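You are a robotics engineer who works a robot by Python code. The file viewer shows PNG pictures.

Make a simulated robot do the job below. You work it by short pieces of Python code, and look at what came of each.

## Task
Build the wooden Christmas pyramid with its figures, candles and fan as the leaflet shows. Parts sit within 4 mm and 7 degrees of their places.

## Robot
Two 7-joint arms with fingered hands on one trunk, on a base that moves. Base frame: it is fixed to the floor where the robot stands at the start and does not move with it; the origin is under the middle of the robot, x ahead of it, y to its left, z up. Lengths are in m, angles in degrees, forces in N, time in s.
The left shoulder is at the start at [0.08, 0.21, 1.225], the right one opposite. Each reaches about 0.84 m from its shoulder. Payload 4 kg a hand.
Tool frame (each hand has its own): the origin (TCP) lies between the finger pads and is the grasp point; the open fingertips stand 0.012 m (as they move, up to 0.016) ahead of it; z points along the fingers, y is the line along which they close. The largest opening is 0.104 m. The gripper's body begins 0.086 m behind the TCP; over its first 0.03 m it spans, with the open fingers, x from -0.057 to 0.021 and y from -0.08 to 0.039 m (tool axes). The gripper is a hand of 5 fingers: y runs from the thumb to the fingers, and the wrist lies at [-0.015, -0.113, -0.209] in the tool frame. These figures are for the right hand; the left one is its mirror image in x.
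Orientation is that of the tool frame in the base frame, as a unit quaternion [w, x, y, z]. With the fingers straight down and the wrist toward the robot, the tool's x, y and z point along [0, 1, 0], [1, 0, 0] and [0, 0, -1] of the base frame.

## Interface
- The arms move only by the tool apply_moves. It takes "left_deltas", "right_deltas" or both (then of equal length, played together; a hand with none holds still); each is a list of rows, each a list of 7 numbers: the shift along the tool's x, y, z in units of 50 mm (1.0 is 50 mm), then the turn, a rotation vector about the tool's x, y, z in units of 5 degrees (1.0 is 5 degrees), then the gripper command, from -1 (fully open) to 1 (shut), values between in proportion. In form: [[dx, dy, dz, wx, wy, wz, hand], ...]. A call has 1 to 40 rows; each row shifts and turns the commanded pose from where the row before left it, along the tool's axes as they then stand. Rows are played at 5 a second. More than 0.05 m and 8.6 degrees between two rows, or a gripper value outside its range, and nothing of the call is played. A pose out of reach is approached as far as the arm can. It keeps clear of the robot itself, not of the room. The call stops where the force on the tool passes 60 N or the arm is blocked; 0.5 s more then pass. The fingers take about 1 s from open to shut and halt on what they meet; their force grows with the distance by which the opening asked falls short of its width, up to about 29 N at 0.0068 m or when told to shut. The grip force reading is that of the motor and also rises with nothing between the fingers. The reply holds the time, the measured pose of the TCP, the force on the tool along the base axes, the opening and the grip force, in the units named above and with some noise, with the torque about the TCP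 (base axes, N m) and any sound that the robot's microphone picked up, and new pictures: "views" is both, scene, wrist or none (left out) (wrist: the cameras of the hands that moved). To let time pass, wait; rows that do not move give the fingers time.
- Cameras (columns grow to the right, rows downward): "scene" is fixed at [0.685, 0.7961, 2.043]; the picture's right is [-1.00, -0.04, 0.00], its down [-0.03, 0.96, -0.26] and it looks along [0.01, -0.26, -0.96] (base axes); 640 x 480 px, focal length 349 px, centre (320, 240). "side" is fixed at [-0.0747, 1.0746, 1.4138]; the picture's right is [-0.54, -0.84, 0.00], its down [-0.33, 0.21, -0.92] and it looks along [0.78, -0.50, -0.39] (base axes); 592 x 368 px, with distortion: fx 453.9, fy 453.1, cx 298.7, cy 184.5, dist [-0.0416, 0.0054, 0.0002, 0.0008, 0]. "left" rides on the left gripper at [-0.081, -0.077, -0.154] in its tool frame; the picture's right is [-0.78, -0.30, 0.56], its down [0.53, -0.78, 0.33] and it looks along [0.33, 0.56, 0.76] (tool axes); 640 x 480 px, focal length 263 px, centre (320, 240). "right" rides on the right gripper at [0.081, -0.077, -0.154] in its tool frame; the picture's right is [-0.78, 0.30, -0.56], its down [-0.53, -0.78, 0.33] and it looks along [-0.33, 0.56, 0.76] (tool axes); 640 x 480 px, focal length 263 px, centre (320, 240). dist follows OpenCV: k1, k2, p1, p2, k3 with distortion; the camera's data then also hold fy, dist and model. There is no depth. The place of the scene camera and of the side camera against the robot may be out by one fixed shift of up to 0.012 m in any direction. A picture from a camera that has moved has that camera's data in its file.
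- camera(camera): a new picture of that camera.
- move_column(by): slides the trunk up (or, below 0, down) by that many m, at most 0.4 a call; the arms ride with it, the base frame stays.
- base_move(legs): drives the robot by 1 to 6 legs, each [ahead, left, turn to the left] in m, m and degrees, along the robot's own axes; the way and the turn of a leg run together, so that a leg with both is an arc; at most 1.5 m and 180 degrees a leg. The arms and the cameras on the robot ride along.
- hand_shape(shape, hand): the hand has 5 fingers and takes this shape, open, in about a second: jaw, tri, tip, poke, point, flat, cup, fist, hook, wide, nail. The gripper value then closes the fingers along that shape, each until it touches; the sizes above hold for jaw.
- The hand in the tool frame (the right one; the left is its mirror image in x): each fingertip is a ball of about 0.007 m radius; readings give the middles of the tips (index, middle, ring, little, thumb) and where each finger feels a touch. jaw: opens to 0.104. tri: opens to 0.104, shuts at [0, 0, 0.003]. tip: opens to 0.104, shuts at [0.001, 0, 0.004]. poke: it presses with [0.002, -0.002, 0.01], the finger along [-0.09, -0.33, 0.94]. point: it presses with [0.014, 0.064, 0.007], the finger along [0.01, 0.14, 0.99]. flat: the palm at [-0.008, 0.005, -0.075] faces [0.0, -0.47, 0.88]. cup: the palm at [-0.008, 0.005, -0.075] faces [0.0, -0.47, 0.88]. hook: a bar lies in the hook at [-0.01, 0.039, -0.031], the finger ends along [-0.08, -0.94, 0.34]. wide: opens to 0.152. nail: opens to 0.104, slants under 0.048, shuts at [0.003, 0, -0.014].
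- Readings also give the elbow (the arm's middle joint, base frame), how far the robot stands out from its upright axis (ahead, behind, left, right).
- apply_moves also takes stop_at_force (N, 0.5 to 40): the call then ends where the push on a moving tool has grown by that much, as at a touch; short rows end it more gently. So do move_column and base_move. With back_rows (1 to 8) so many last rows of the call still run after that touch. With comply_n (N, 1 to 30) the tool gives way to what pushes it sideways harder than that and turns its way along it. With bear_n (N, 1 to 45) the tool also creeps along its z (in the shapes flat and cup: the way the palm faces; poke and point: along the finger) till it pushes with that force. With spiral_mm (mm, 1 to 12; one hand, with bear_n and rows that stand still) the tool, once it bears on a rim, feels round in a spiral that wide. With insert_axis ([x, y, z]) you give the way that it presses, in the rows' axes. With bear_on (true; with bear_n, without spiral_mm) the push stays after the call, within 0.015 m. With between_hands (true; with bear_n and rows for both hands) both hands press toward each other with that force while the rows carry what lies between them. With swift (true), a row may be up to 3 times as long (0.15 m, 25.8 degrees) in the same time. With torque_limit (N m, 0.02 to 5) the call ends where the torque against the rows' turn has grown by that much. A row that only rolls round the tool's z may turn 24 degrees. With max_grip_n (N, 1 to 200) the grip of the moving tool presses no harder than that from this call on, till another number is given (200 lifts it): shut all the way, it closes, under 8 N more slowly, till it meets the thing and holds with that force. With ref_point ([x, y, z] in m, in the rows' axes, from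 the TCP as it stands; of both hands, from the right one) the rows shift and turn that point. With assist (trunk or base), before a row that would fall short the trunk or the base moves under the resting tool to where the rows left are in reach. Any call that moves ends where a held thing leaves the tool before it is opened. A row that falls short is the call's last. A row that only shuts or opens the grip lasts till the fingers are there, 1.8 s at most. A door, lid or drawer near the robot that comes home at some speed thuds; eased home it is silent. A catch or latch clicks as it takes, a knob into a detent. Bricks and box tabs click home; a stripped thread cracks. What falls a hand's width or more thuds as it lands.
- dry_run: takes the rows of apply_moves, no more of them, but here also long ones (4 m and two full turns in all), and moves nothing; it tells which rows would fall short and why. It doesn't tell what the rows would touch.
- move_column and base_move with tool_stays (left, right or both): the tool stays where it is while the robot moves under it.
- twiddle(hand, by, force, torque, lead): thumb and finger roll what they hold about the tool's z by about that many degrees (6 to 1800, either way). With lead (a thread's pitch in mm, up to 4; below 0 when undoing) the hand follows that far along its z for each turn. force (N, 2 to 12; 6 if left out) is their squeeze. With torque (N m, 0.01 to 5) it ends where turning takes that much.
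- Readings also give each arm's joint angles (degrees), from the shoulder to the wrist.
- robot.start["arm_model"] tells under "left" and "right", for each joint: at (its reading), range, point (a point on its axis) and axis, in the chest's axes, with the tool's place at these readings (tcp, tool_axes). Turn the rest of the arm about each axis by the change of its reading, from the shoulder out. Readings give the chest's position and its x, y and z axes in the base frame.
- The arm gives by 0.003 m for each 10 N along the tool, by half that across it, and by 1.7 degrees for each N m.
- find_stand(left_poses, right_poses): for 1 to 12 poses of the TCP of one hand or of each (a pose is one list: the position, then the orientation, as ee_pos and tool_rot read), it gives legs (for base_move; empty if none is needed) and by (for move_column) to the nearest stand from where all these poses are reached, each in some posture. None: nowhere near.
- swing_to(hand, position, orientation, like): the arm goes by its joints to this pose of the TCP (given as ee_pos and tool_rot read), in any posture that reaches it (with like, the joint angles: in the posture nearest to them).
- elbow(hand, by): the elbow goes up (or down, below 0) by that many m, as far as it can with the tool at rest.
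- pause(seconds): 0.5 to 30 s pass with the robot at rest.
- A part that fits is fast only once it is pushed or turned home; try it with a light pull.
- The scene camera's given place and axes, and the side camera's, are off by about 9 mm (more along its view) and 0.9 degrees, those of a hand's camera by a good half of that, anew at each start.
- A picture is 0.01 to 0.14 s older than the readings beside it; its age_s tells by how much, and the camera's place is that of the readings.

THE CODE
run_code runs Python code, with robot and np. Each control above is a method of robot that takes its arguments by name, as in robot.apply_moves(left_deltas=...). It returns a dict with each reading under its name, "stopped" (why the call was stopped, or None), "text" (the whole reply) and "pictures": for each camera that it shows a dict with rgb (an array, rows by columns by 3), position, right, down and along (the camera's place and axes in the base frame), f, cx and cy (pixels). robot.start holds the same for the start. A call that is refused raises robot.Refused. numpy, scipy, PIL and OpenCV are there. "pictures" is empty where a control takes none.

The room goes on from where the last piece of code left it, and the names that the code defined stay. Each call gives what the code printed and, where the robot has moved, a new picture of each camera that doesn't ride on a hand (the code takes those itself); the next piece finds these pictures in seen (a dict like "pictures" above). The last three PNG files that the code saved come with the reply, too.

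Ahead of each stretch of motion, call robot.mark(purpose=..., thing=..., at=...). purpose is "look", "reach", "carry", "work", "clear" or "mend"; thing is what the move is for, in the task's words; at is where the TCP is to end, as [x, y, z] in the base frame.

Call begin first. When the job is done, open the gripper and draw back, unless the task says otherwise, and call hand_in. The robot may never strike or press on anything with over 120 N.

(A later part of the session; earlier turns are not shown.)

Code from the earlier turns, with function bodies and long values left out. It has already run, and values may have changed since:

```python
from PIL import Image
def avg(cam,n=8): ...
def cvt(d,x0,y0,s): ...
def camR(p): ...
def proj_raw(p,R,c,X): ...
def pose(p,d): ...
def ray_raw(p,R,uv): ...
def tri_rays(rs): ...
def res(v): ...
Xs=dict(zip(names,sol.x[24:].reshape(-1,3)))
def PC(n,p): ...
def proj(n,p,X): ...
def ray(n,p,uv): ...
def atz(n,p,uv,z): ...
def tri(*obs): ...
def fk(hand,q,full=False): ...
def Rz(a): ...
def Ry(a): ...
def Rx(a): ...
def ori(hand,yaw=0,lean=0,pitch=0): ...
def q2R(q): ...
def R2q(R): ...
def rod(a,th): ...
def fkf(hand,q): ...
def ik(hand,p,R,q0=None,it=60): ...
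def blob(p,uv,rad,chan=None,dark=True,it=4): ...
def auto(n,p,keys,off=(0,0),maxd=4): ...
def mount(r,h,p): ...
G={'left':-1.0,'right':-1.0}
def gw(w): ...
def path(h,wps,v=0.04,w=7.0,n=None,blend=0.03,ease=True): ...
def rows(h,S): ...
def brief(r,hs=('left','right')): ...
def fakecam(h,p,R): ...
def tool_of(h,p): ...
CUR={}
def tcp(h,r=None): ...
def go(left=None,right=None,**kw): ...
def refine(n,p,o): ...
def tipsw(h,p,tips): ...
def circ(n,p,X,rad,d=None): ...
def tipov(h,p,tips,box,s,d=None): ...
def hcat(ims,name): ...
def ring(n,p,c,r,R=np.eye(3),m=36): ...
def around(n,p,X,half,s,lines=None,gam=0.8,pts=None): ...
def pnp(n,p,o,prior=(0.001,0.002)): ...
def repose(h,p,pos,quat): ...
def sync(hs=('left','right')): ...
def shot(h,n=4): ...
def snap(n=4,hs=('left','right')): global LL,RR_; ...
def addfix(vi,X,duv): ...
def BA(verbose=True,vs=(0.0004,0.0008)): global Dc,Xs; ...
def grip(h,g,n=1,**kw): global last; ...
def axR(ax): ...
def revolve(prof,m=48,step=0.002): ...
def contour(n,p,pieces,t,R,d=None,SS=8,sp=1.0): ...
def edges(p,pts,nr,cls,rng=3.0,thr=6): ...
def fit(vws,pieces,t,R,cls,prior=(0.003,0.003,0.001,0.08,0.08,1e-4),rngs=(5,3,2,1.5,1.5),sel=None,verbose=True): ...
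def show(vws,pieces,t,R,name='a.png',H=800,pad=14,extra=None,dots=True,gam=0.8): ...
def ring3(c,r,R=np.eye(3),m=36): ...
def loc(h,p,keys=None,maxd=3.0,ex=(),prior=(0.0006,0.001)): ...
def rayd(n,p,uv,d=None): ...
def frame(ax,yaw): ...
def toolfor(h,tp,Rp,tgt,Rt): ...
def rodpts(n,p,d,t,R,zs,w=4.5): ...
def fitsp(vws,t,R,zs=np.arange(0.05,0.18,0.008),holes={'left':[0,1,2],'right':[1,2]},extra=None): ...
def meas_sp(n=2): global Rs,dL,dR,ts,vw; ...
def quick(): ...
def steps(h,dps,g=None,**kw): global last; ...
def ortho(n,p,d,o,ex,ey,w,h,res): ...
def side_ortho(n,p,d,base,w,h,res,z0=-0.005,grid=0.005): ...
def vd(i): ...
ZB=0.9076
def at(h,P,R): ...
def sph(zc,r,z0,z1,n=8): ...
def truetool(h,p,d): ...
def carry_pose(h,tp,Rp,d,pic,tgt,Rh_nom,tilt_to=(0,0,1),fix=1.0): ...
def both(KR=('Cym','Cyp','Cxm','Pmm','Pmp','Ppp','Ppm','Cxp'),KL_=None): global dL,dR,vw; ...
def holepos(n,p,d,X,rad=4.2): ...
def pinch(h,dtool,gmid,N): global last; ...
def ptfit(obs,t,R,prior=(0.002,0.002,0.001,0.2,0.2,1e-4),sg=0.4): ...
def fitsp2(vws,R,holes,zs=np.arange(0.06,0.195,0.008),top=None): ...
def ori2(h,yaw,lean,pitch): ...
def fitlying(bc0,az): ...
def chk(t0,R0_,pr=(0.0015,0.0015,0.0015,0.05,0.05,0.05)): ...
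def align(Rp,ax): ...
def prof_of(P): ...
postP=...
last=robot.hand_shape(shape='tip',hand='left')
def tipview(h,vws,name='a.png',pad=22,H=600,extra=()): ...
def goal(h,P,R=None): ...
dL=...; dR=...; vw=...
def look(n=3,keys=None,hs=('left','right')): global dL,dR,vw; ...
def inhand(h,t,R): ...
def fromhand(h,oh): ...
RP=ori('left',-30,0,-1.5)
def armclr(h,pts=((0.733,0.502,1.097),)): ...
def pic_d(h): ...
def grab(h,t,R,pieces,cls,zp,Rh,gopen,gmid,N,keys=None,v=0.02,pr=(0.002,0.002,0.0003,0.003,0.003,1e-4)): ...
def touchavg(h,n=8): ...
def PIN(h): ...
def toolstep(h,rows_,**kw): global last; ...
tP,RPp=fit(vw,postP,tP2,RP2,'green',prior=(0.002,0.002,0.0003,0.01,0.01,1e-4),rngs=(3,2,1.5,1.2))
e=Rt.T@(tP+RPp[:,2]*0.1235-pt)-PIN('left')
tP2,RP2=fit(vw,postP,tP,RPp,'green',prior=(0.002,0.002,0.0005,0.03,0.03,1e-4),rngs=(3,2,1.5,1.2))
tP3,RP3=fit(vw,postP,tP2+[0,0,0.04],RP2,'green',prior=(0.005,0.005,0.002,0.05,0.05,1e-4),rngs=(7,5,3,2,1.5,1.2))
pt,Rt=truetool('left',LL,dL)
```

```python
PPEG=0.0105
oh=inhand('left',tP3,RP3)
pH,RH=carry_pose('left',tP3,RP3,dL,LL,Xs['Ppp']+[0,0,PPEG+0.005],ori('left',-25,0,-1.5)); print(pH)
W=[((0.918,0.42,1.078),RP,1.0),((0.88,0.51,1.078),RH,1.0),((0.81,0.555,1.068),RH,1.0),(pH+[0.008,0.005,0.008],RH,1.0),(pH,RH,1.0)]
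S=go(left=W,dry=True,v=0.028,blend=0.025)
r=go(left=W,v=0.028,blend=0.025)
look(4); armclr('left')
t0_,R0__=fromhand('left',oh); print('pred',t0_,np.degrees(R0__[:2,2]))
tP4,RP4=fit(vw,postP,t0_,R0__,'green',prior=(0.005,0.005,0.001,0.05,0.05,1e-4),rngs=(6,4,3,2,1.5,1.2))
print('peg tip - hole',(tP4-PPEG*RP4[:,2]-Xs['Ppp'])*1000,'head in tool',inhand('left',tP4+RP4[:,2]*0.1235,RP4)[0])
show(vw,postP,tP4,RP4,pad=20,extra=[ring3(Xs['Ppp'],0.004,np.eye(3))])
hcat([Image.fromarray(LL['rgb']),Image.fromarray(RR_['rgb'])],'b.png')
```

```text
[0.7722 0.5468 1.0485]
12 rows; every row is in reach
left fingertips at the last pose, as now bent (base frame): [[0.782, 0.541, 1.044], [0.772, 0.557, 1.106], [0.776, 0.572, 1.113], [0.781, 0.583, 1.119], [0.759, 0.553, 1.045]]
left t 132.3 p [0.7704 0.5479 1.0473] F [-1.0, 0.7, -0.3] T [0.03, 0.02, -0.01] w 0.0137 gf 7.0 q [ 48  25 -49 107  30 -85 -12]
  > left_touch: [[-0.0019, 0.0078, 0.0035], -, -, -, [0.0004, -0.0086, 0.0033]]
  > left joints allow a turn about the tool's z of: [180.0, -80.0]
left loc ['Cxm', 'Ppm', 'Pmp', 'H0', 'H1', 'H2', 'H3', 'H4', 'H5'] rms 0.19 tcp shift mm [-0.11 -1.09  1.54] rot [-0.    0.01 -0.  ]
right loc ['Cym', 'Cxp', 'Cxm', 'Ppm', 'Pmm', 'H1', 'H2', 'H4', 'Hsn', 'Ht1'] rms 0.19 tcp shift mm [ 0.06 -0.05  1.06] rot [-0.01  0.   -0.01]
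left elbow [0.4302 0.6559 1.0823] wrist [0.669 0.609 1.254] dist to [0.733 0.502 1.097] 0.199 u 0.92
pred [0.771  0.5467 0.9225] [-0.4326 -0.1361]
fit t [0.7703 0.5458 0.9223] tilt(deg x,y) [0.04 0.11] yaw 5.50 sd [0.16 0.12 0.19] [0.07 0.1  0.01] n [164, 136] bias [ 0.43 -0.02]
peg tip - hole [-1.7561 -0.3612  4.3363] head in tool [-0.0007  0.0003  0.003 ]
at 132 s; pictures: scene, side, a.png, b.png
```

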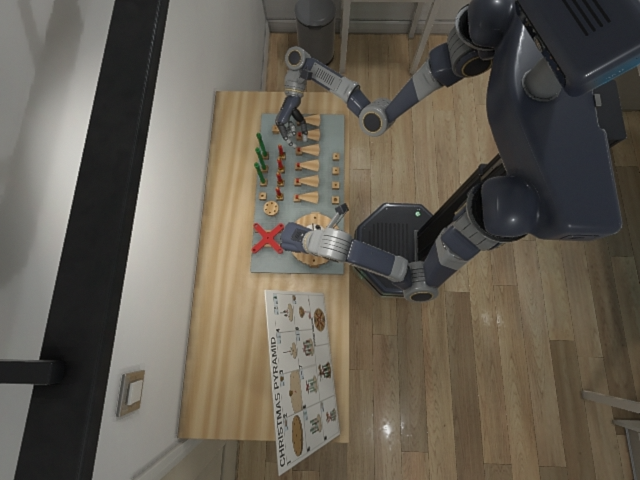

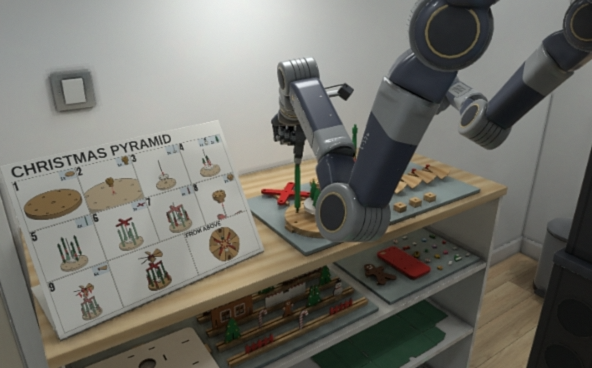

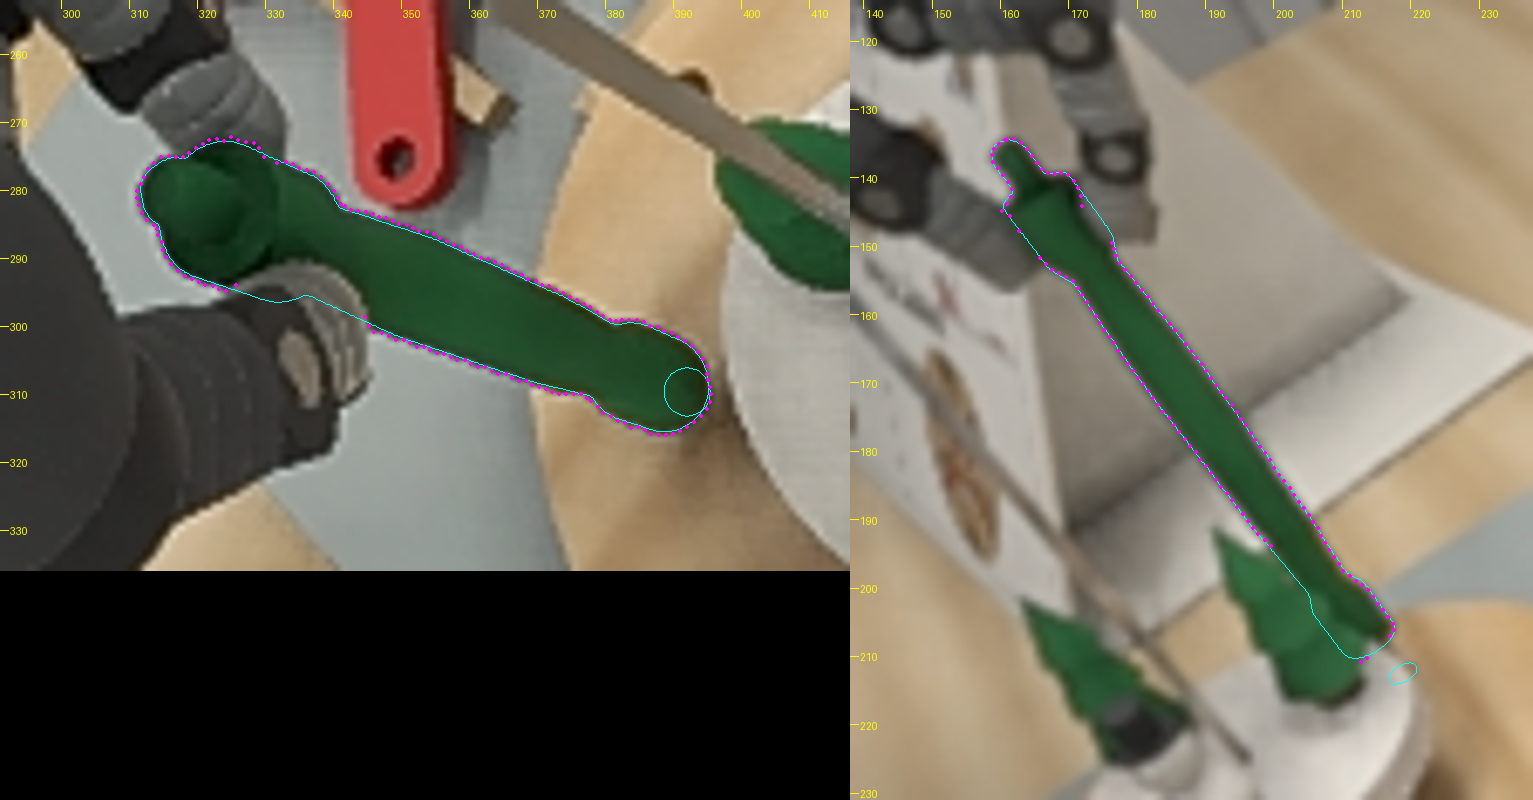

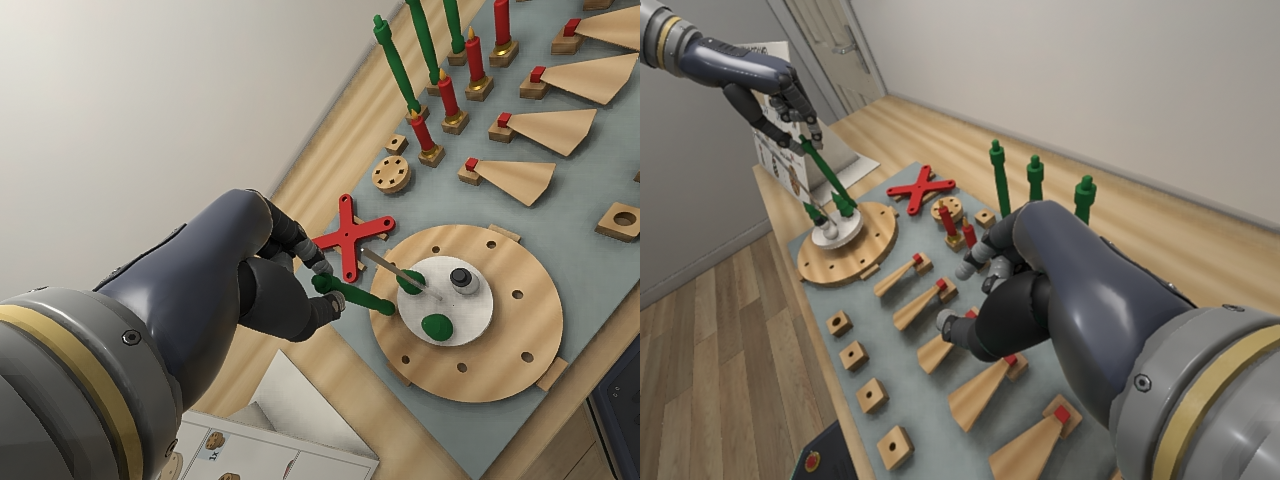

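```python
def insert(h,t,R,pieces,cls,hole,peg,zp,keys=None,tol=0.0009,over=0.0004,pr=(0.003,0.003,0.0007,0.03,0.03,1e-4),F=3,gap=0.0015,row=0.0015):
    for it in range(3):
        e=hole-(t-peg*R[:,2]); assert np.linalg.norm(e[:2])<0.008 and -0.012<e[2]<0.001,e
        if np.linalg.norm(e[:2])<tol and (it>0 or e[2]>-0.003): break
        oh=inhand(h,t,R); dz=min(0,e[2]+gap)
        steps(h,[[e[0]*0.7,e[1]*0.7,dz*0.5],[e[0]*0.3,e[1]*0.3,dz*0.5]]); look(3,keys)
        t,R=fit(vw,pieces,*fromhand(h,oh),cls,prior=pr,rngs=(3,2,1.5,1.2)); print('peg tip - hole',(t-peg*R[:,2]-hole)*1000)
    e=hole-(t-peg*R[:,2]); assert np.linalg.norm(e[:2])<tol*1.3,e
    oh=inhand(h,t,R); D=-e[2]+peg+over; n=int(np.ceil((D-0.0005)/row))
    r=steps(h,[[e[0],e[1],-0.0005]]+[[0,0,-(D-0.0005)/n]]*n,stop_at_force=F); print('stopped:',r['stopped'])
    look(3,keys); t,R=fit(vw,pieces,*fromhand(h,oh),cls,prior=(0.003,0.003,0.002,0.05,0.05,1e-4),rngs=(4,3,2,1.5,1.2)); print('shoulder - hole',(t-hole)*1000)
    show(vw,pieces,t,R,pad=20,extra=[ring3(hole,0.004,np.eye(3))]); return t,R
tP5,RP5=insert('left',tP4,RP4,postP,'green',Xs['Ppp'],PPEG,0.1235)
```

```text
left t 133.0 p [0.7732 0.5479 1.046 ] F [0.2, -0.3, -0.3] T [0.0, -0.01, 0.02] w 0.0137 gf 7.0 q [ 48  25 -49 107  30 -85 -12]
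  > left_touch: [[-0.0019, 0.0077, 0.0038], -, -, -, [0.0, -0.008, 0.0031]]
  > left joints allow a turn about the tool's z of: [180.0, -80.0]
left loc ['Cyp', 'Cxm', 'Pmp', 'H0', 'H1', 'H2', 'H3', 'H4', 'H5'] rms 0.16 tcp shift mm [-0.8  -0.63  1.34] rot [-0.01  0.    0.04]
right loc ['Cym', 'Cxp', 'Cxm', 'Ppm', 'Pmm', 'H1', 'H2', 'H4', 'Hsn', 'Ht1'] rms 0.20 tcp shift mm [ 0.09 -0.    0.99] rot [-0.02 -0.   -0.02]
fit t [0.7716 0.5467 0.921 ] tilt(deg x,y) [ 0.25 -0.12] yaw 5.45 sd [0.16 0.13 0.19] [0.08 0.1  0.01] n [164, 143] bias [ 0.43 -0.03]
peg tip - hole [-0.4763  0.5303  3.064 ]
left t 135.3 p [0.7744 0.548  1.0327] F [0.2, 0.0, 2.0] T [-0.02, -0.01, 0.05] w 0.0137 gf 6.7 q [ 48  23 -49 106  29 -83 -14]
  > left_touch: [[-0.0017, 0.0076, 0.0037], -, -, -, [0.0005, -0.0086, 0.0031]]
  > left joints allow a turn about the tool's z of: [180.0, -90.0]
stopped: None
left loc ['Cyp', 'Cxm', 'Ppm', 'Pmp', 'H0', 'H1', 'H2', 'H3', 'H4', 'H5'] rms 0.22 tcp shift mm [-1.03 -1.21  1.25] rot [-0.    0.01  0.04]
right loc ['Cym', 'Cxp', 'Cxm', 'Ppm', 'Pmm', 'H1', 'H2', 'H4', 'Hsn', 'Ht1'] rms 0.18 tcp shift mm [ 0.24 -0.01  0.99] rot [-0.    0.   -0.01]
fit t [0.7721 0.5462 0.9081] tilt(deg x,y) [ 0.49 -0.16] yaw 5.45 sd [0.18 0.13 0.22] [0.08 0.11 0.01] n [166, 125] bias [ 0.43 -0.08]
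shoulder - hole [0.0376 0.0807 0.6046]
at 135 s; pictures: scene, side, a.png
```

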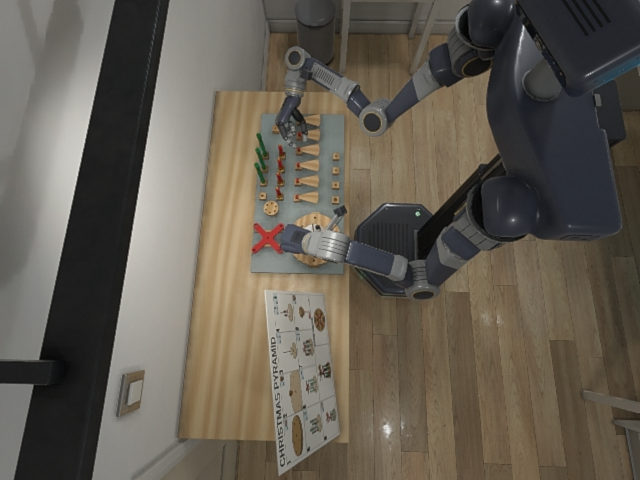

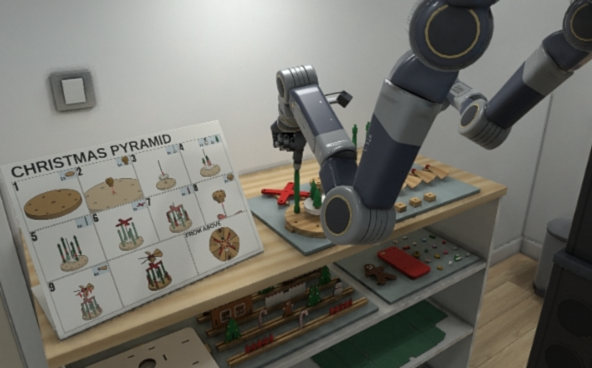

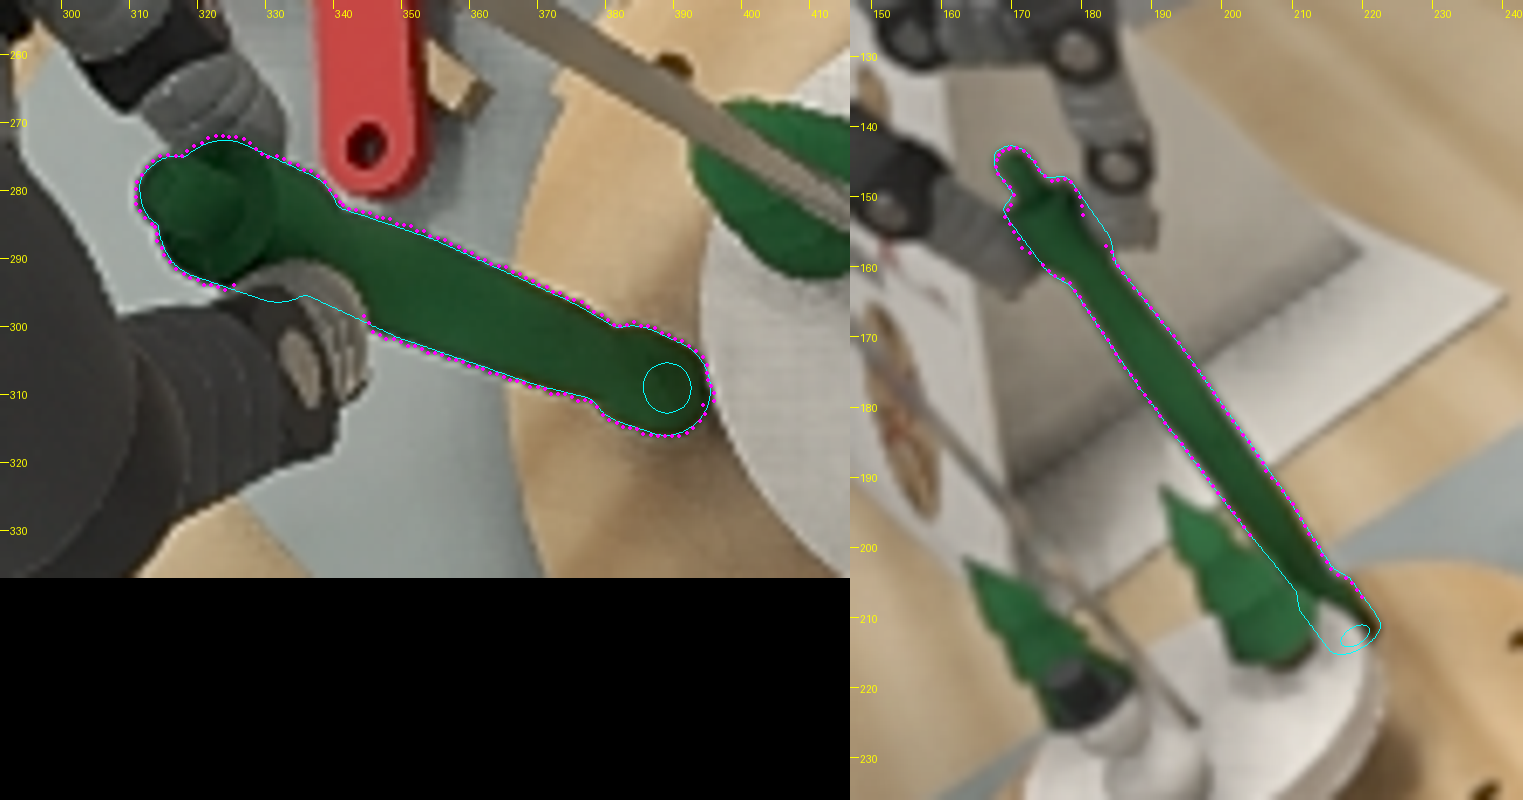

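```python
robot.mark(purpose='work',thing='post',at=list(map(float,CUR['left'][0]-[0,0,0.001])))
oh=inhand('left',tP5,RP5)
r=steps('left',[[0,0,-0.0007]]*2+[[0,0,0]]*2); print(r['text'][-400:])
look(3); t,R=fit(vw,postP,tP5,RP5,'green',prior=(0.003,0.003,0.002,0.05,0.05,1e-4),rngs=(3,2,1.5,1.2)); print('shoulder - hole',(t-Xs['Ppp'])*1000, inhand('left',t+R[:,2]*0.1235,R)[0])
```

```text
left t 136.2 p [0.7745 0.5481 1.0322] F [-0.2, 0.4, 3.3] T [-0.01, -0.04, -0.02] w 0.0137 gf 7.1 q [ 48  23 -49 106  29 -82 -14]
  > left_mean force: [-0.3, 0.2, 3.19]
  > left_touch: [[-0.0018, 0.0077, 0.0043], -, -, -, [0.0004, -0.0077, 0.0034]]
  > right_mean force: [0.25, 0.39, 0.24]
  > left joints allow a turn about the tool's z of: [180.0, -90.0]
s: [-6.1, 41.4, 47.2, 59.9, 27.9, -110.8, -39.3]
right_elbow: [0.5469, 0.1826, 1.1197]
left joints allow a turn about the tool's z of: [180.0, -90.0]
trunk travel left (down, up): [-0.732, 0.108]
robot x, y, heading: [0.2814, 0.3575, 0.1]
stands out: [0.591, 0.27, 0.357, 0.404]
chest position: [0.2878, 0.3565, 1.358]
chest axes: [[1.0, -0.0023, -0.0022], [0.0023, 1.0, -0.0001], [0.0022, 0.0, 1.0]]
left loc ['Cxp', 'Cxm', 'Ppm', 'Pmm', 'Pmp', 'H0', 'H1', 'H2', 'H3', 'H4', 'H5'] rms 0.24 tcp shift mm [-1.09 -1.01  1.28] rot [-0.06 -0.    0.09]
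right loc ['Cym', 'Cxp', 'Cxm', 'Ppm', 'Pmm', 'H1', 'H2', 'H4', 'Hsn', 'Ht1'] rms 0.19 tcp shift mm [ 0.16 -0.02  1.12] rot [-0.01 -0.   -0.  ]
fit t [0.772  0.5464 0.9078] tilt(deg x,y) [ 0.61 -0.06] yaw 5.45 sd [0.18 0.13 0.21] [0.08 0.11 0.01] n [166, 126] bias [ 0.45 -0.07]
shoulder - hole [-0.0155  0.2066  0.3566] [-0.0008  0.0003  0.0022]
at 136 s; pictures: scene, side
```

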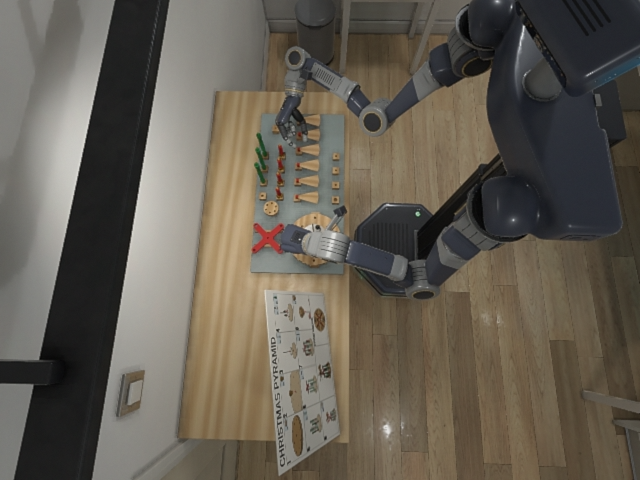

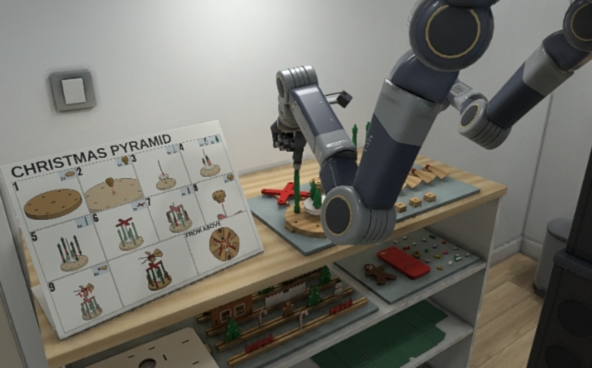

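```python
g=gw(0.026)
pL,RLc=CUR['left']
P3=np.r_[Xs['post3'][:2]+[0.0005,0.0002],ZB+0.1235]; pP=at('left',P3,RP)
robot.mark(purpose='clear',thing='post',at=list(map(float,pL+[0,0,0.04])))
r=grip('left',g)
r=go(left=[(pL+[0,0.001,0.038],RLc,g)],v=0.025,ease=False)
robot.mark(purpose='reach',thing='second post',at=list(map(float,pP)))
W=[((0.83,0.535,1.082),RP,g),((0.905,0.42,1.082),RP,g),(pP+[0,0.006,0.046],RP,g),(pP+[0,0,0.03],RP,g)]
r=go(left=W,v=0.035,blend=0.025)
look(4); armclr('left')
tA,RA_=fit([vw[1]],postP,Xs['Ppp'],np.eye(3),'green',prior=(0.0003,0.0003,0.001,0.03,0.03,1e-4),rngs=(3,2,1.5,1.2))
tP,RPp=fit(vw,postP,np.r_[Xs['post3'][:2],ZB],np.eye(3),'green',prior=(0.002,0.002,0.0005,0.01,0.01,1e-4),rngs=(3,2,1.5,1.2))
show(vw,postP,tP,RPp,pad=20)
hcat([Image.fromarray(LL['rgb']),Image.fromarray(RR_['rgb'])],'b.png')
```

```text
left t 137.7 p [0.773  0.5478 1.0311] F [-0.2, 0.0, -0.3] T [-0.01, 0.03, -0.01] w 0.0268 gf 0.1 q [ 48  23 -49 106  29 -82 -14]
  > left_mean force: [-0.12, 0.1, 0.96]
  > right_mean force: [-0.04, -0.24, 0.08]
  > left joints allow a turn about the tool's z of: [180.0, -90.0]
  tips [[-0.0003, 0.02, 0.0043], [-0.0004, -0.0211, 0.0031]]
left t 138.7 p [0.7757 0.5497 1.0685] F [0.3, 0.1, 0.0] T [0.02, -0.01, 0.02] w 0.0268 gf 0.1 q [ 46  29 -47 108  32 -88 -10]
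  > left joints allow a turn about the tool's z of: [180.0, -80.0]
left t 141.4 p [0.9188 0.3022 1.0652] F [-0.2, -0.2, 0.3] T [-0.01, -0.02, 0.02] w 0.0268 gf 0.1 q [ -2  58 -46  60  31 -66  12]
  > left joints allow a turn about the tool's z of: [60.0, -90.0]
left loc ['H0', 'H1', 'H2', 'H3', 'H4', 'H5'] rms 0.20 tcp shift mm [ 0.39 -0.69  1.13] rot [ 0. -0.  0.]
right loc ['Cym', 'Cxp', 'Cxm', 'Ppm', 'Pmm', 'H1', 'H2', 'H4', 'Hsn', 'Ht1'] rms 0.18 tcp shift mm [ 0.14 -0.04  1.05] rot [-0.01  0.   -0.01]
left elbow [0.6131 0.5725 1.1852] wrist [0.824 0.374 1.271] dist to [0.733 0.502 1.097] 0.127 u 0.35
fit t [0.7719 0.5462 0.9075] tilt(deg x,y) [0.13 0.22] yaw -0.00 sd [0.2  0.3  0.77] [1.06 0.12 0.01] n [129] bias [-0.04]
fit t [0.9191 0.3044 0.9075] tilt(deg x,y) [0.14 0.05] yaw -0.00 sd [0.2  0.14 0.2 ] [0.09 0.11 0.01] n [142, 158] bias [0.37 0.08]
at 141 s; pictures: scene, side, a.png, b.png
```

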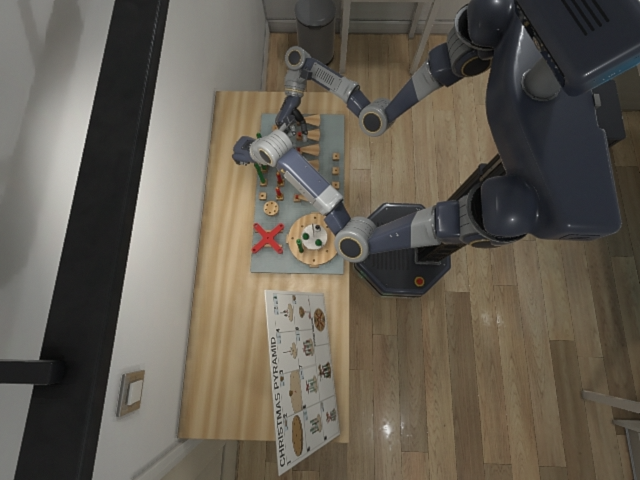

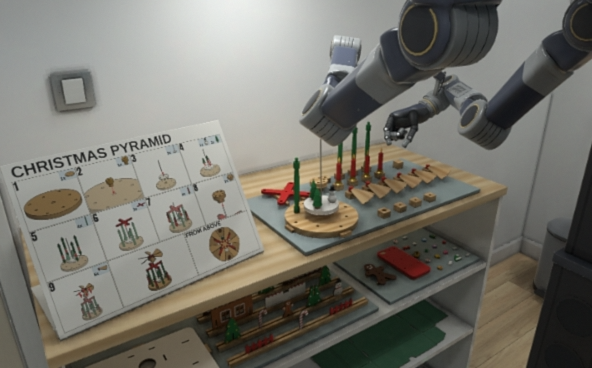

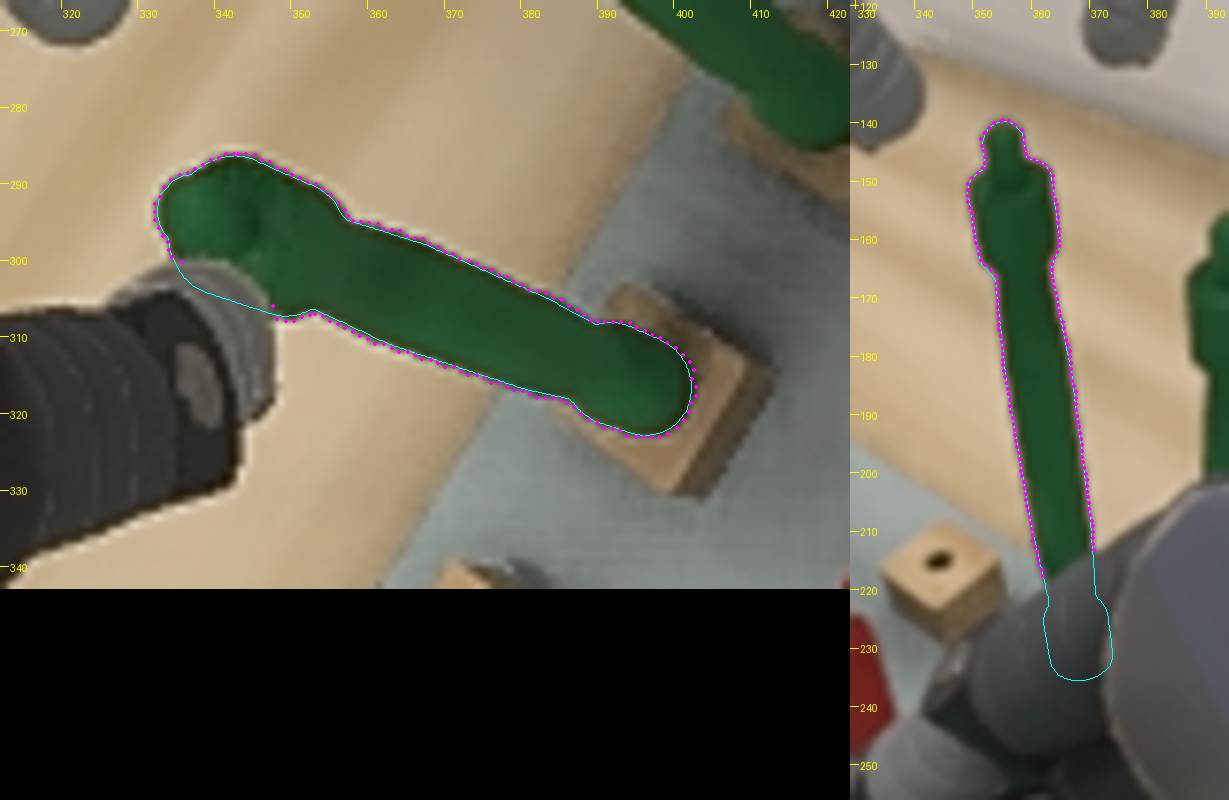

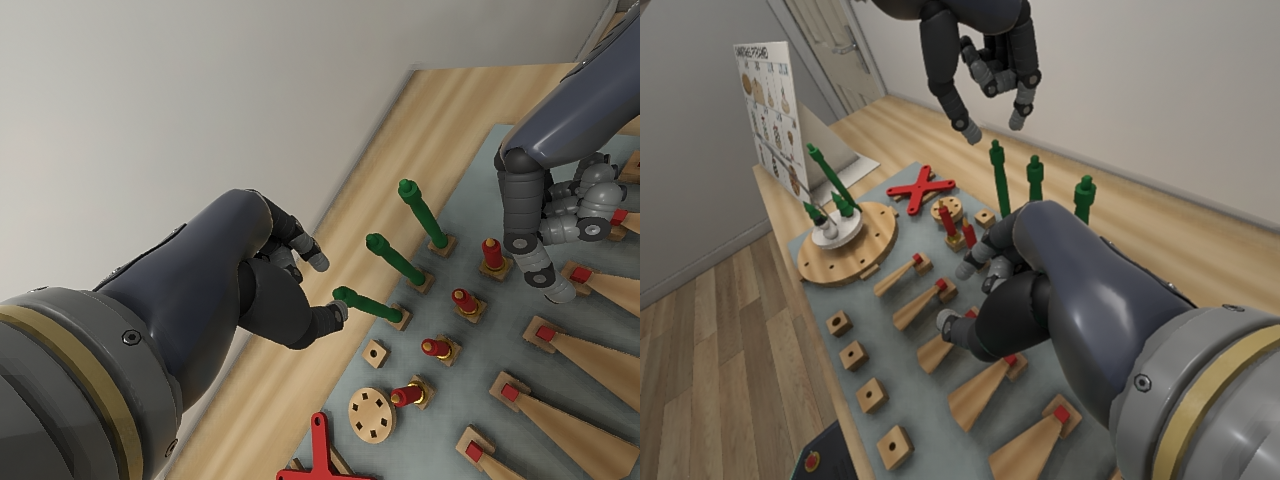

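```python
def PIN(h): return np.array([0.0003,0.0,0.003])
def grab(h,t,R,pieces,cls,zp,Rh,gopen,gmid,N,keys=None,v=0.02,pr=(0.002,0.002,0.0003,0.003,0.003,1e-4),tolx=0.0007,move=True):
    if move:
        pg,Rg=goal(h,t+R[:,2]*zp,Rh); print('down',pg-CUR[h][0]); assert np.linalg.norm(pg-CUR[h][0])<0.07
        go(**{h:[(pg,Rg,gopen)]},v=v)
    for it in range(4):
        look(3,keys)
        t2,R2=fit(vw,pieces,t,R,cls,prior=pr,rngs=(3,2,1.5,1.2))
        pt,Rt=truetool(h,*pic_d(h)); e=Rt.T@(t2+R2[:,2]*zp-pt)-PIN(h); print('err in tool mm',e*1000)
        assert np.abs(e).max()<0.004
        if abs(e[0])<tolx and abs(e[1])<0.0012 and abs(e[2])<0.002: break
        toolstep(h,[(e*0.85,gmid)])
    grip(h,1.0,2,max_grip_n=N); look(3,keys)
    t3,R3=fit(vw,pieces,t2,R2,cls,prior=(0.002,0.002,0.0005,0.03,0.03,1e-4),rngs=(3,2,1.5,1.2))
    grab.o=inhand(h,t3+R3[:,2]*zp,R3)[0]; print('pinch point in tool',grab.o*1000); return t3,R3
tP2,RP2=grab('left',tP,np.eye(3),postP,'green',0.1235,RP,gw(0.026),gw(0.021),7)
```

```text
down [-0.0003  0.0027 -0.0323]
left t 142.5 p [0.9181 0.3053 1.0333] F [0.7, -0.6, -0.4] T [0.01, 0.03, 0.01] w 0.0268 gf 0.0 q [ -1  55 -46  58  30 -62  11]
  > left joints allow a turn about the tool's z of: [60.0, -80.0]
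left loc ['H0', 'H1', 'H2', 'H3', 'H4', 'H5'] rms 0.19 tcp shift mm [-0.32 -0.79  1.29] rot [ 0.  0. -0.]
right loc ['Cym', 'Cxp', 'Cxm', 'Ppm', 'Pmm', 'H1', 'H2', 'H4', 'Hsn', 'Ht1'] rms 0.20 tcp shift mm [ 0.69 -0.47 -0.14] rot [-0.01 -0.   -0.  ]
fit t [0.9194 0.3044 0.9074] tilt(deg x,y) [0.   0.11] yaw -0.00 sd [0.16 0.11 0.16] [0.06 0.09 0.01] n [182, 158] bias [0.43 0.09]
err in tool mm [0.609  1.2513 0.7426]
left t 143.2 p [0.9203 0.3048 1.0323] F [0.6, 0.0, 0.1] T [0.04, 0.01, -0.01] w 0.0224 gf 5.7 q [ -1  55 -46  58  30 -62  11]
  > left joints allow a turn about the tool's z of: [60.0, -80.0]
left loc ['H0', 'H1', 'H2', 'H3', 'H4', 'H5'] rms 0.20 tcp shift mm [-1.35 -0.25  1.91] rot [ 0.  0. -0.]
right loc ['Cym', 'Cxp', 'Cxm', 'Ppm', 'Pmm', 'H1', 'H2', 'H4', 'Hsn', 'Ht1'] rms 0.20 tcp shift mm [ 0.65 -0.48 -0.17] rot [-0.01  0.   -0.  ]
fit t [0.9194 0.3043 0.9076] tilt(deg x,y) [0.   0.07] yaw -0.00 sd [0.17 0.11 0.16] [0.06 0.09 0.01] n [177, 158] bias [0.43 0.06]
err in tool mm [-0.2099  0.3363  0.1279]
left t 144.1 p [0.9207 0.3043 1.0326] F [-0.2, -0.1, 0.3] T [0.04, 0.0, -0.01] w 0.014 gf 6.3 q [ -2  55 -46  57  30 -62  11]
  > left_mean force: [0.52, -0.06, -0.01]
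  > left_touch: [[0.0, 0.0064, 0.0039], -, -, -, [0.0006, -0.0094, 0.003]]
  > right_mean force: [-0.23, -0.01, 0.17]
  > left joints allow a turn about the tool's z of: [60.0, -80.0]
  tips [[-0.0009, 0.0117, 0.0047], [0.0002, -0.0138, 0.0021]]
left loc ['H0', 'H1', 'H2', 'H3', 'H4', 'H5'] rms 0.18 tcp shift mm [-1.26 -0.14  1.51] rot [ 0.  0. -0.]
right loc ['Cym', 'Cxp', 'Cxm', 'Ppm', 'Pmm', 'H1', 'H2', 'H4', 'Hsn', 'Ht1'] rms 0.22 tcp shift mm [ 0.65 -0.48 -0.17] rot [-0.01 -0.   -0.  ]
fit t [0.919  0.3048 0.908 ] tilt(deg x,y) [0.58 0.18] yaw -0.00 sd [0.18 0.12 0.18] [0.07 0.11 0.01] n [168, 161] bias [0.42 0.07]
pinch point in tool [1.2613 0.1212 2.6714]
at 144 s; pictures: scene, side
```

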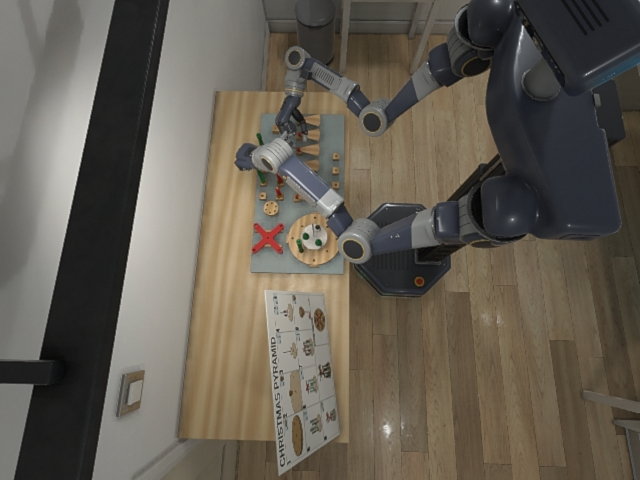

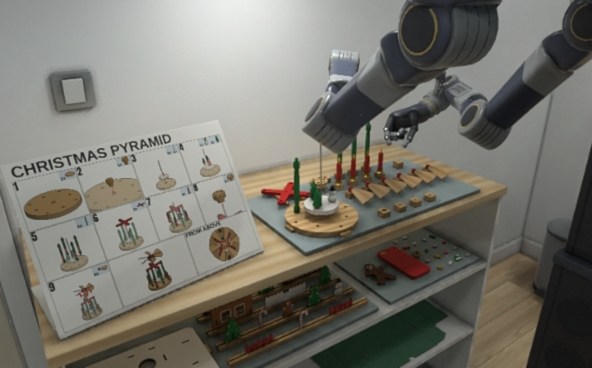

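```python
robot.mark(purpose='carry',thing='second post',at=[0.6871,0.5446,1.033])
def lift(h,t,R,pieces,cls,zp,dz=0.04,keys=None):
    n=[0.003,0.007]; rest=dz-0.01
    n+=[rest*0.4,rest*0.4,rest*0.2]
    steps(h,[[0,0,z] for z in n]); look(3,keys)
    t3,R3=fit(vw,pieces,t+[0,0,dz],R,cls,prior=(0.005,0.005,0.002,0.05,0.05,1e-4),rngs=(7,5,3,2,1.5,1.2))
    lift.o=inhand(h,t3+R3[:,2]*zp,R3)[0]; print('pinch point in tool',lift.o*1000); return t3,R3
tP3,RP3=lift('left',tP2,RP2,postP,'green',0.1235)
assert abs(lift.o[0]-0.0003)<0.0016 and abs(lift.o[2]-0.003)<0.002
oh=inhand('left',tP3,RP3)
pH,RH=carry_pose('left',tP3,RP3,dL,LL,Xs['Pmp']+[0,0,PPEG+0.004],ori('left',-5,0,-1.5)); print(pH)
W=[((0.92,0.42,1.08),RP,1.0),((0.87,0.545,1.08),ori('left',-25,0,-1.5),1.0),((0.78,0.588,1.078),ori('left',-15,0,-1.5),1.0),((0.715,0.582,1.07),RH,1.0),(pH+[0,0.01,0.008],RH,1.0),(pH,RH,1.0)]
S=go(left=W,dry=True,v=0.03,blend=0.025); print(np.array([s[0] for s in S['left']]).round(3).tolist())
```

```text
left t 145.4 p [0.9186 0.3062 1.0729] F [1.4, -0.6, -0.2] T [0.02, 0.04, 0.03] w 0.0129 gf 7.6 q [ -1  59 -46  60  32 -67  12]
  > left_touch: [[0.0001, 0.0072, 0.0042], -, -, -, [0.0011, -0.0089, 0.003]]
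  > left joints allow a turn about the tool's z of: [60.0, -90.0]
left loc ['H0', 'H1', 'H2', 'H3', 'H4', 'H5'] rms 0.19 tcp shift mm [ 0.59 -1.43  0.9 ] rot [ 0.  0. -0.]
right loc ['Cym', 'Cxp', 'Cxm', 'Ppm', 'Pmm', 'H1', 'H2', 'H4', 'Hsn', 'Ht1'] rms 0.21 tcp shift mm [ 0.66 -0.55 -0.16] rot [-0.01 -0.   -0.  ]
fit t [0.9205 0.3054 0.9472] tilt(deg x,y) [-0.    0.21] yaw -0.00 sd [0.14 0.12 0.15] [0.07 0.09 0.01] n [162, 238] bias [0.42 0.08]
pinch point in tool [1.6112 0.5097 3.1129]
[0.6858 0.5445 1.0477]
17 rows; every row is in reach
left fingertips at the last pose, as now bent (base frame): [[0.7, 0.543, 1.044], [0.685, 0.553, 1.106], [0.683, 0.572, 1.113], [0.684, 0.583, 1.119], [0.674, 0.546, 1.044]]
[[0.919, 0.319, 1.074], [0.919, 0.349, 1.076], [0.919, 0.378, 1.077], [0.919, 0.407, 1.079], [0.913, 0.436, 1.08], [0.903, 0.463, 1.08], [0.892, 0.491, 1.08], [0.881, 0.518, 1.08], [0.866, 0.542, 1.08], [0.843, 0.558, 1.079], [0.816, 0.571, 1.079], [0.79, 0.582, 1.078], [0.762, 0.586, 1.076], [0.732, 0.583, 1.072], [0.707, 0.573, 1.066], [0.688, 0.554, 1.055], [0.686, 0.545, 1.048]]
at 145 s; pictures: scene, side
```

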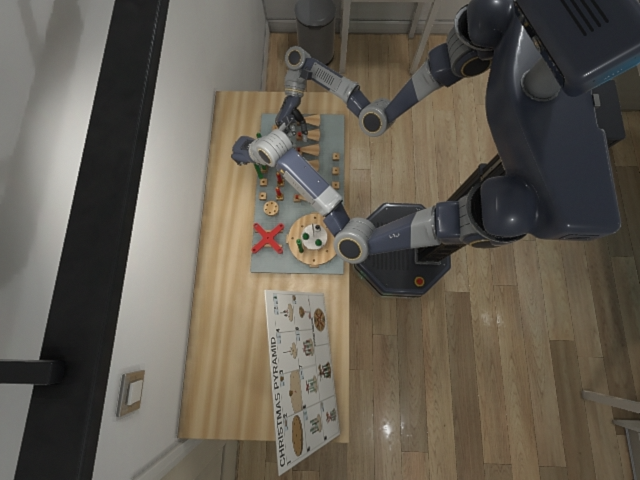

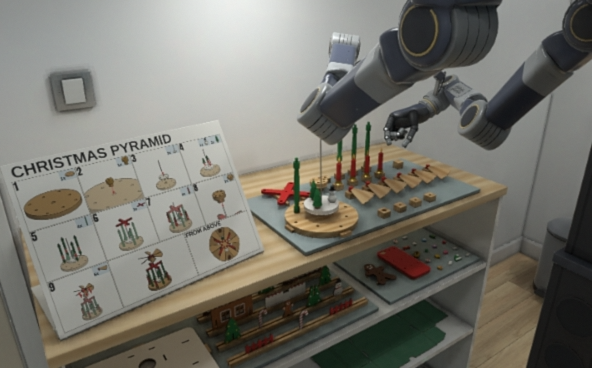

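```python
Lold=LL
last=robot.pause(seconds=1.0); print(last['left_touch'],last['left_gripper_width'])
look(3)
tP3b,RP3b=fit(vw,postP,tP3,RP3,'green',prior=(0.005,0.005,0.002,0.05,0.05,1e-4),rngs=(3,2,1.5,1.2))
print('pinch point in tool',inhand('left',tP3b+RP3b[:,2]*0.1235,RP3b)[0]*1000)
import cv2
def shift(a,b,box):
    x0,y0,x1,y1=box; A=cv2.cvtColor(a['rgb'],cv2.COLOR_RGB2LAB)[y0:y1,x0:x1,1].astype(np.float32); B=cv2.cvtColor(b['rgb'],cv2.COLOR_RGB2LAB)[y0:y1,x0:x1,1].astype(np.float32)
    M=np.eye(2,3,dtype=np.float32); cc,M=cv2.findTransformECC(A,B,M,cv2.MOTION_TRANSLATION); return M[:,2],cc
print(shift(Lold,LL,(305,266,345,302)))
```

```text
[[-0.0005, 0.0075, 0.0035], None, None, None, [0.0012, -0.0087, 0.0032]] 0.0129
left loc ['H0', 'H1', 'H2', 'H3', 'H4', 'H5'] rms 0.20 tcp shift mm [ 0.47 -1.36  0.95] rot [ 0. -0. -0.]
right loc ['Cym', 'Cxp', 'Cxm', 'Ppm', 'Pmm', 'H1', 'H2', 'H4', 'Hsn', 'Ht1'] rms 0.20 tcp shift mm [ 0.71 -0.48 -0.16] rot [-0.01 -0.   -0.01]
fit t [0.9206 0.3055 0.947 ] tilt(deg x,y) [0.03 0.24] yaw -0.00 sd [0.14 0.11 0.15] [0.07 0.09 0.01] n [164, 238] bias [0.43 0.08]
pinch point in tool [1.5819 0.4572 3.1225]
(array([0.0009, 0.003 ], dtype=float32), 0.9958833948016164)
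at 146 s; pictures: scene, side
```

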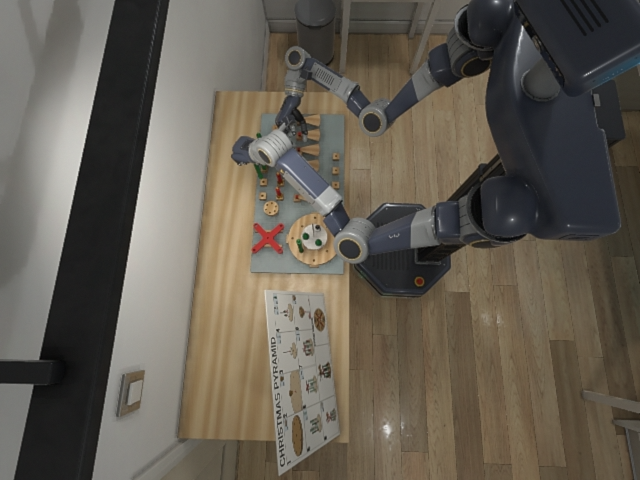

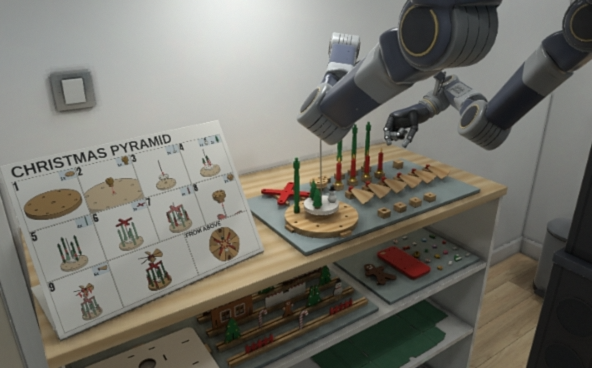

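```python
r=go(left=W,v=0.03,blend=0.025)
look(4); armclr('left')
t0_,R0__=fromhand('left',oh); print('pred',t0_,np.degrees(R0__[:2,2]))
tP4,RP4=fit(vw,postP,t0_,R0__,'green',prior=(0.005,0.005,0.001,0.05,0.05,1e-4),rngs=(6,4,3,2,1.5,1.2))
print('peg tip - hole',(tP4-PPEG*RP4[:,2]-Xs['Pmp'])*1000,'head in tool',inhand('left',tP4+RP4[:,2]*0.1235,RP4)[0])
show(vw,postP,tP4,RP4,pad=20,extra=[ring3(Xs['Pmp'],0.004,np.eye(3))])
```

```text
left t 150.3 p [0.6869 0.5451 1.0474] F [-0.4, -0.6, -1.3] T [0.03, 0.01, 0.01] w 0.0129 gf 7.1 q [ 53   0 -52 128   4 -89  -5]
  > left_touch: [[0.0, 0.0066, 0.0045], -, -, -, [0.001, -0.008, 0.0027]]
  > left joints allow a turn about the tool's z of: [230.0, -50.0]
left loc ['Cym', 'Cxm', 'Ppm', 'Pmm', 'H0', 'H1', 'H2', 'H3', 'H4', 'H5'] rms 0.21 tcp shift mm [-0.11 -1.56  1.9 ] rot [-0.   -0.01  0.  ]
right loc ['Cym', 'Cxp', 'Cxm', 'Ppm', 'Pmm', 'H1', 'H2', 'H4', 'Hsn', 'Ht1'] rms 0.18 tcp shift mm [ 0.55 -0.61 -0.21] rot [-0.01 -0.   -0.02]
left elbow [0.3437 0.5651 1.0577] wrist [0.571 0.57  1.254] dist to [0.733 0.502 1.097] 0.235 u 1.00
pred [0.6869 0.5453 0.9227] [ 0.2808 -0.1078]
fit t [0.6868 0.5452 0.9227] tilt(deg x,y) [ 0.2  -0.06] yaw 24.75 sd [0.12 0.14 0.18] [0.09 0.08 0.01] n [163, 153] bias [ 0.46 -0.02]
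peg tip - hole [-0.2926  0.6039  4.6865] head in tool [0.0016 0.0002 0.0031]
at 150 s; pictures: scene, side, a.png
```

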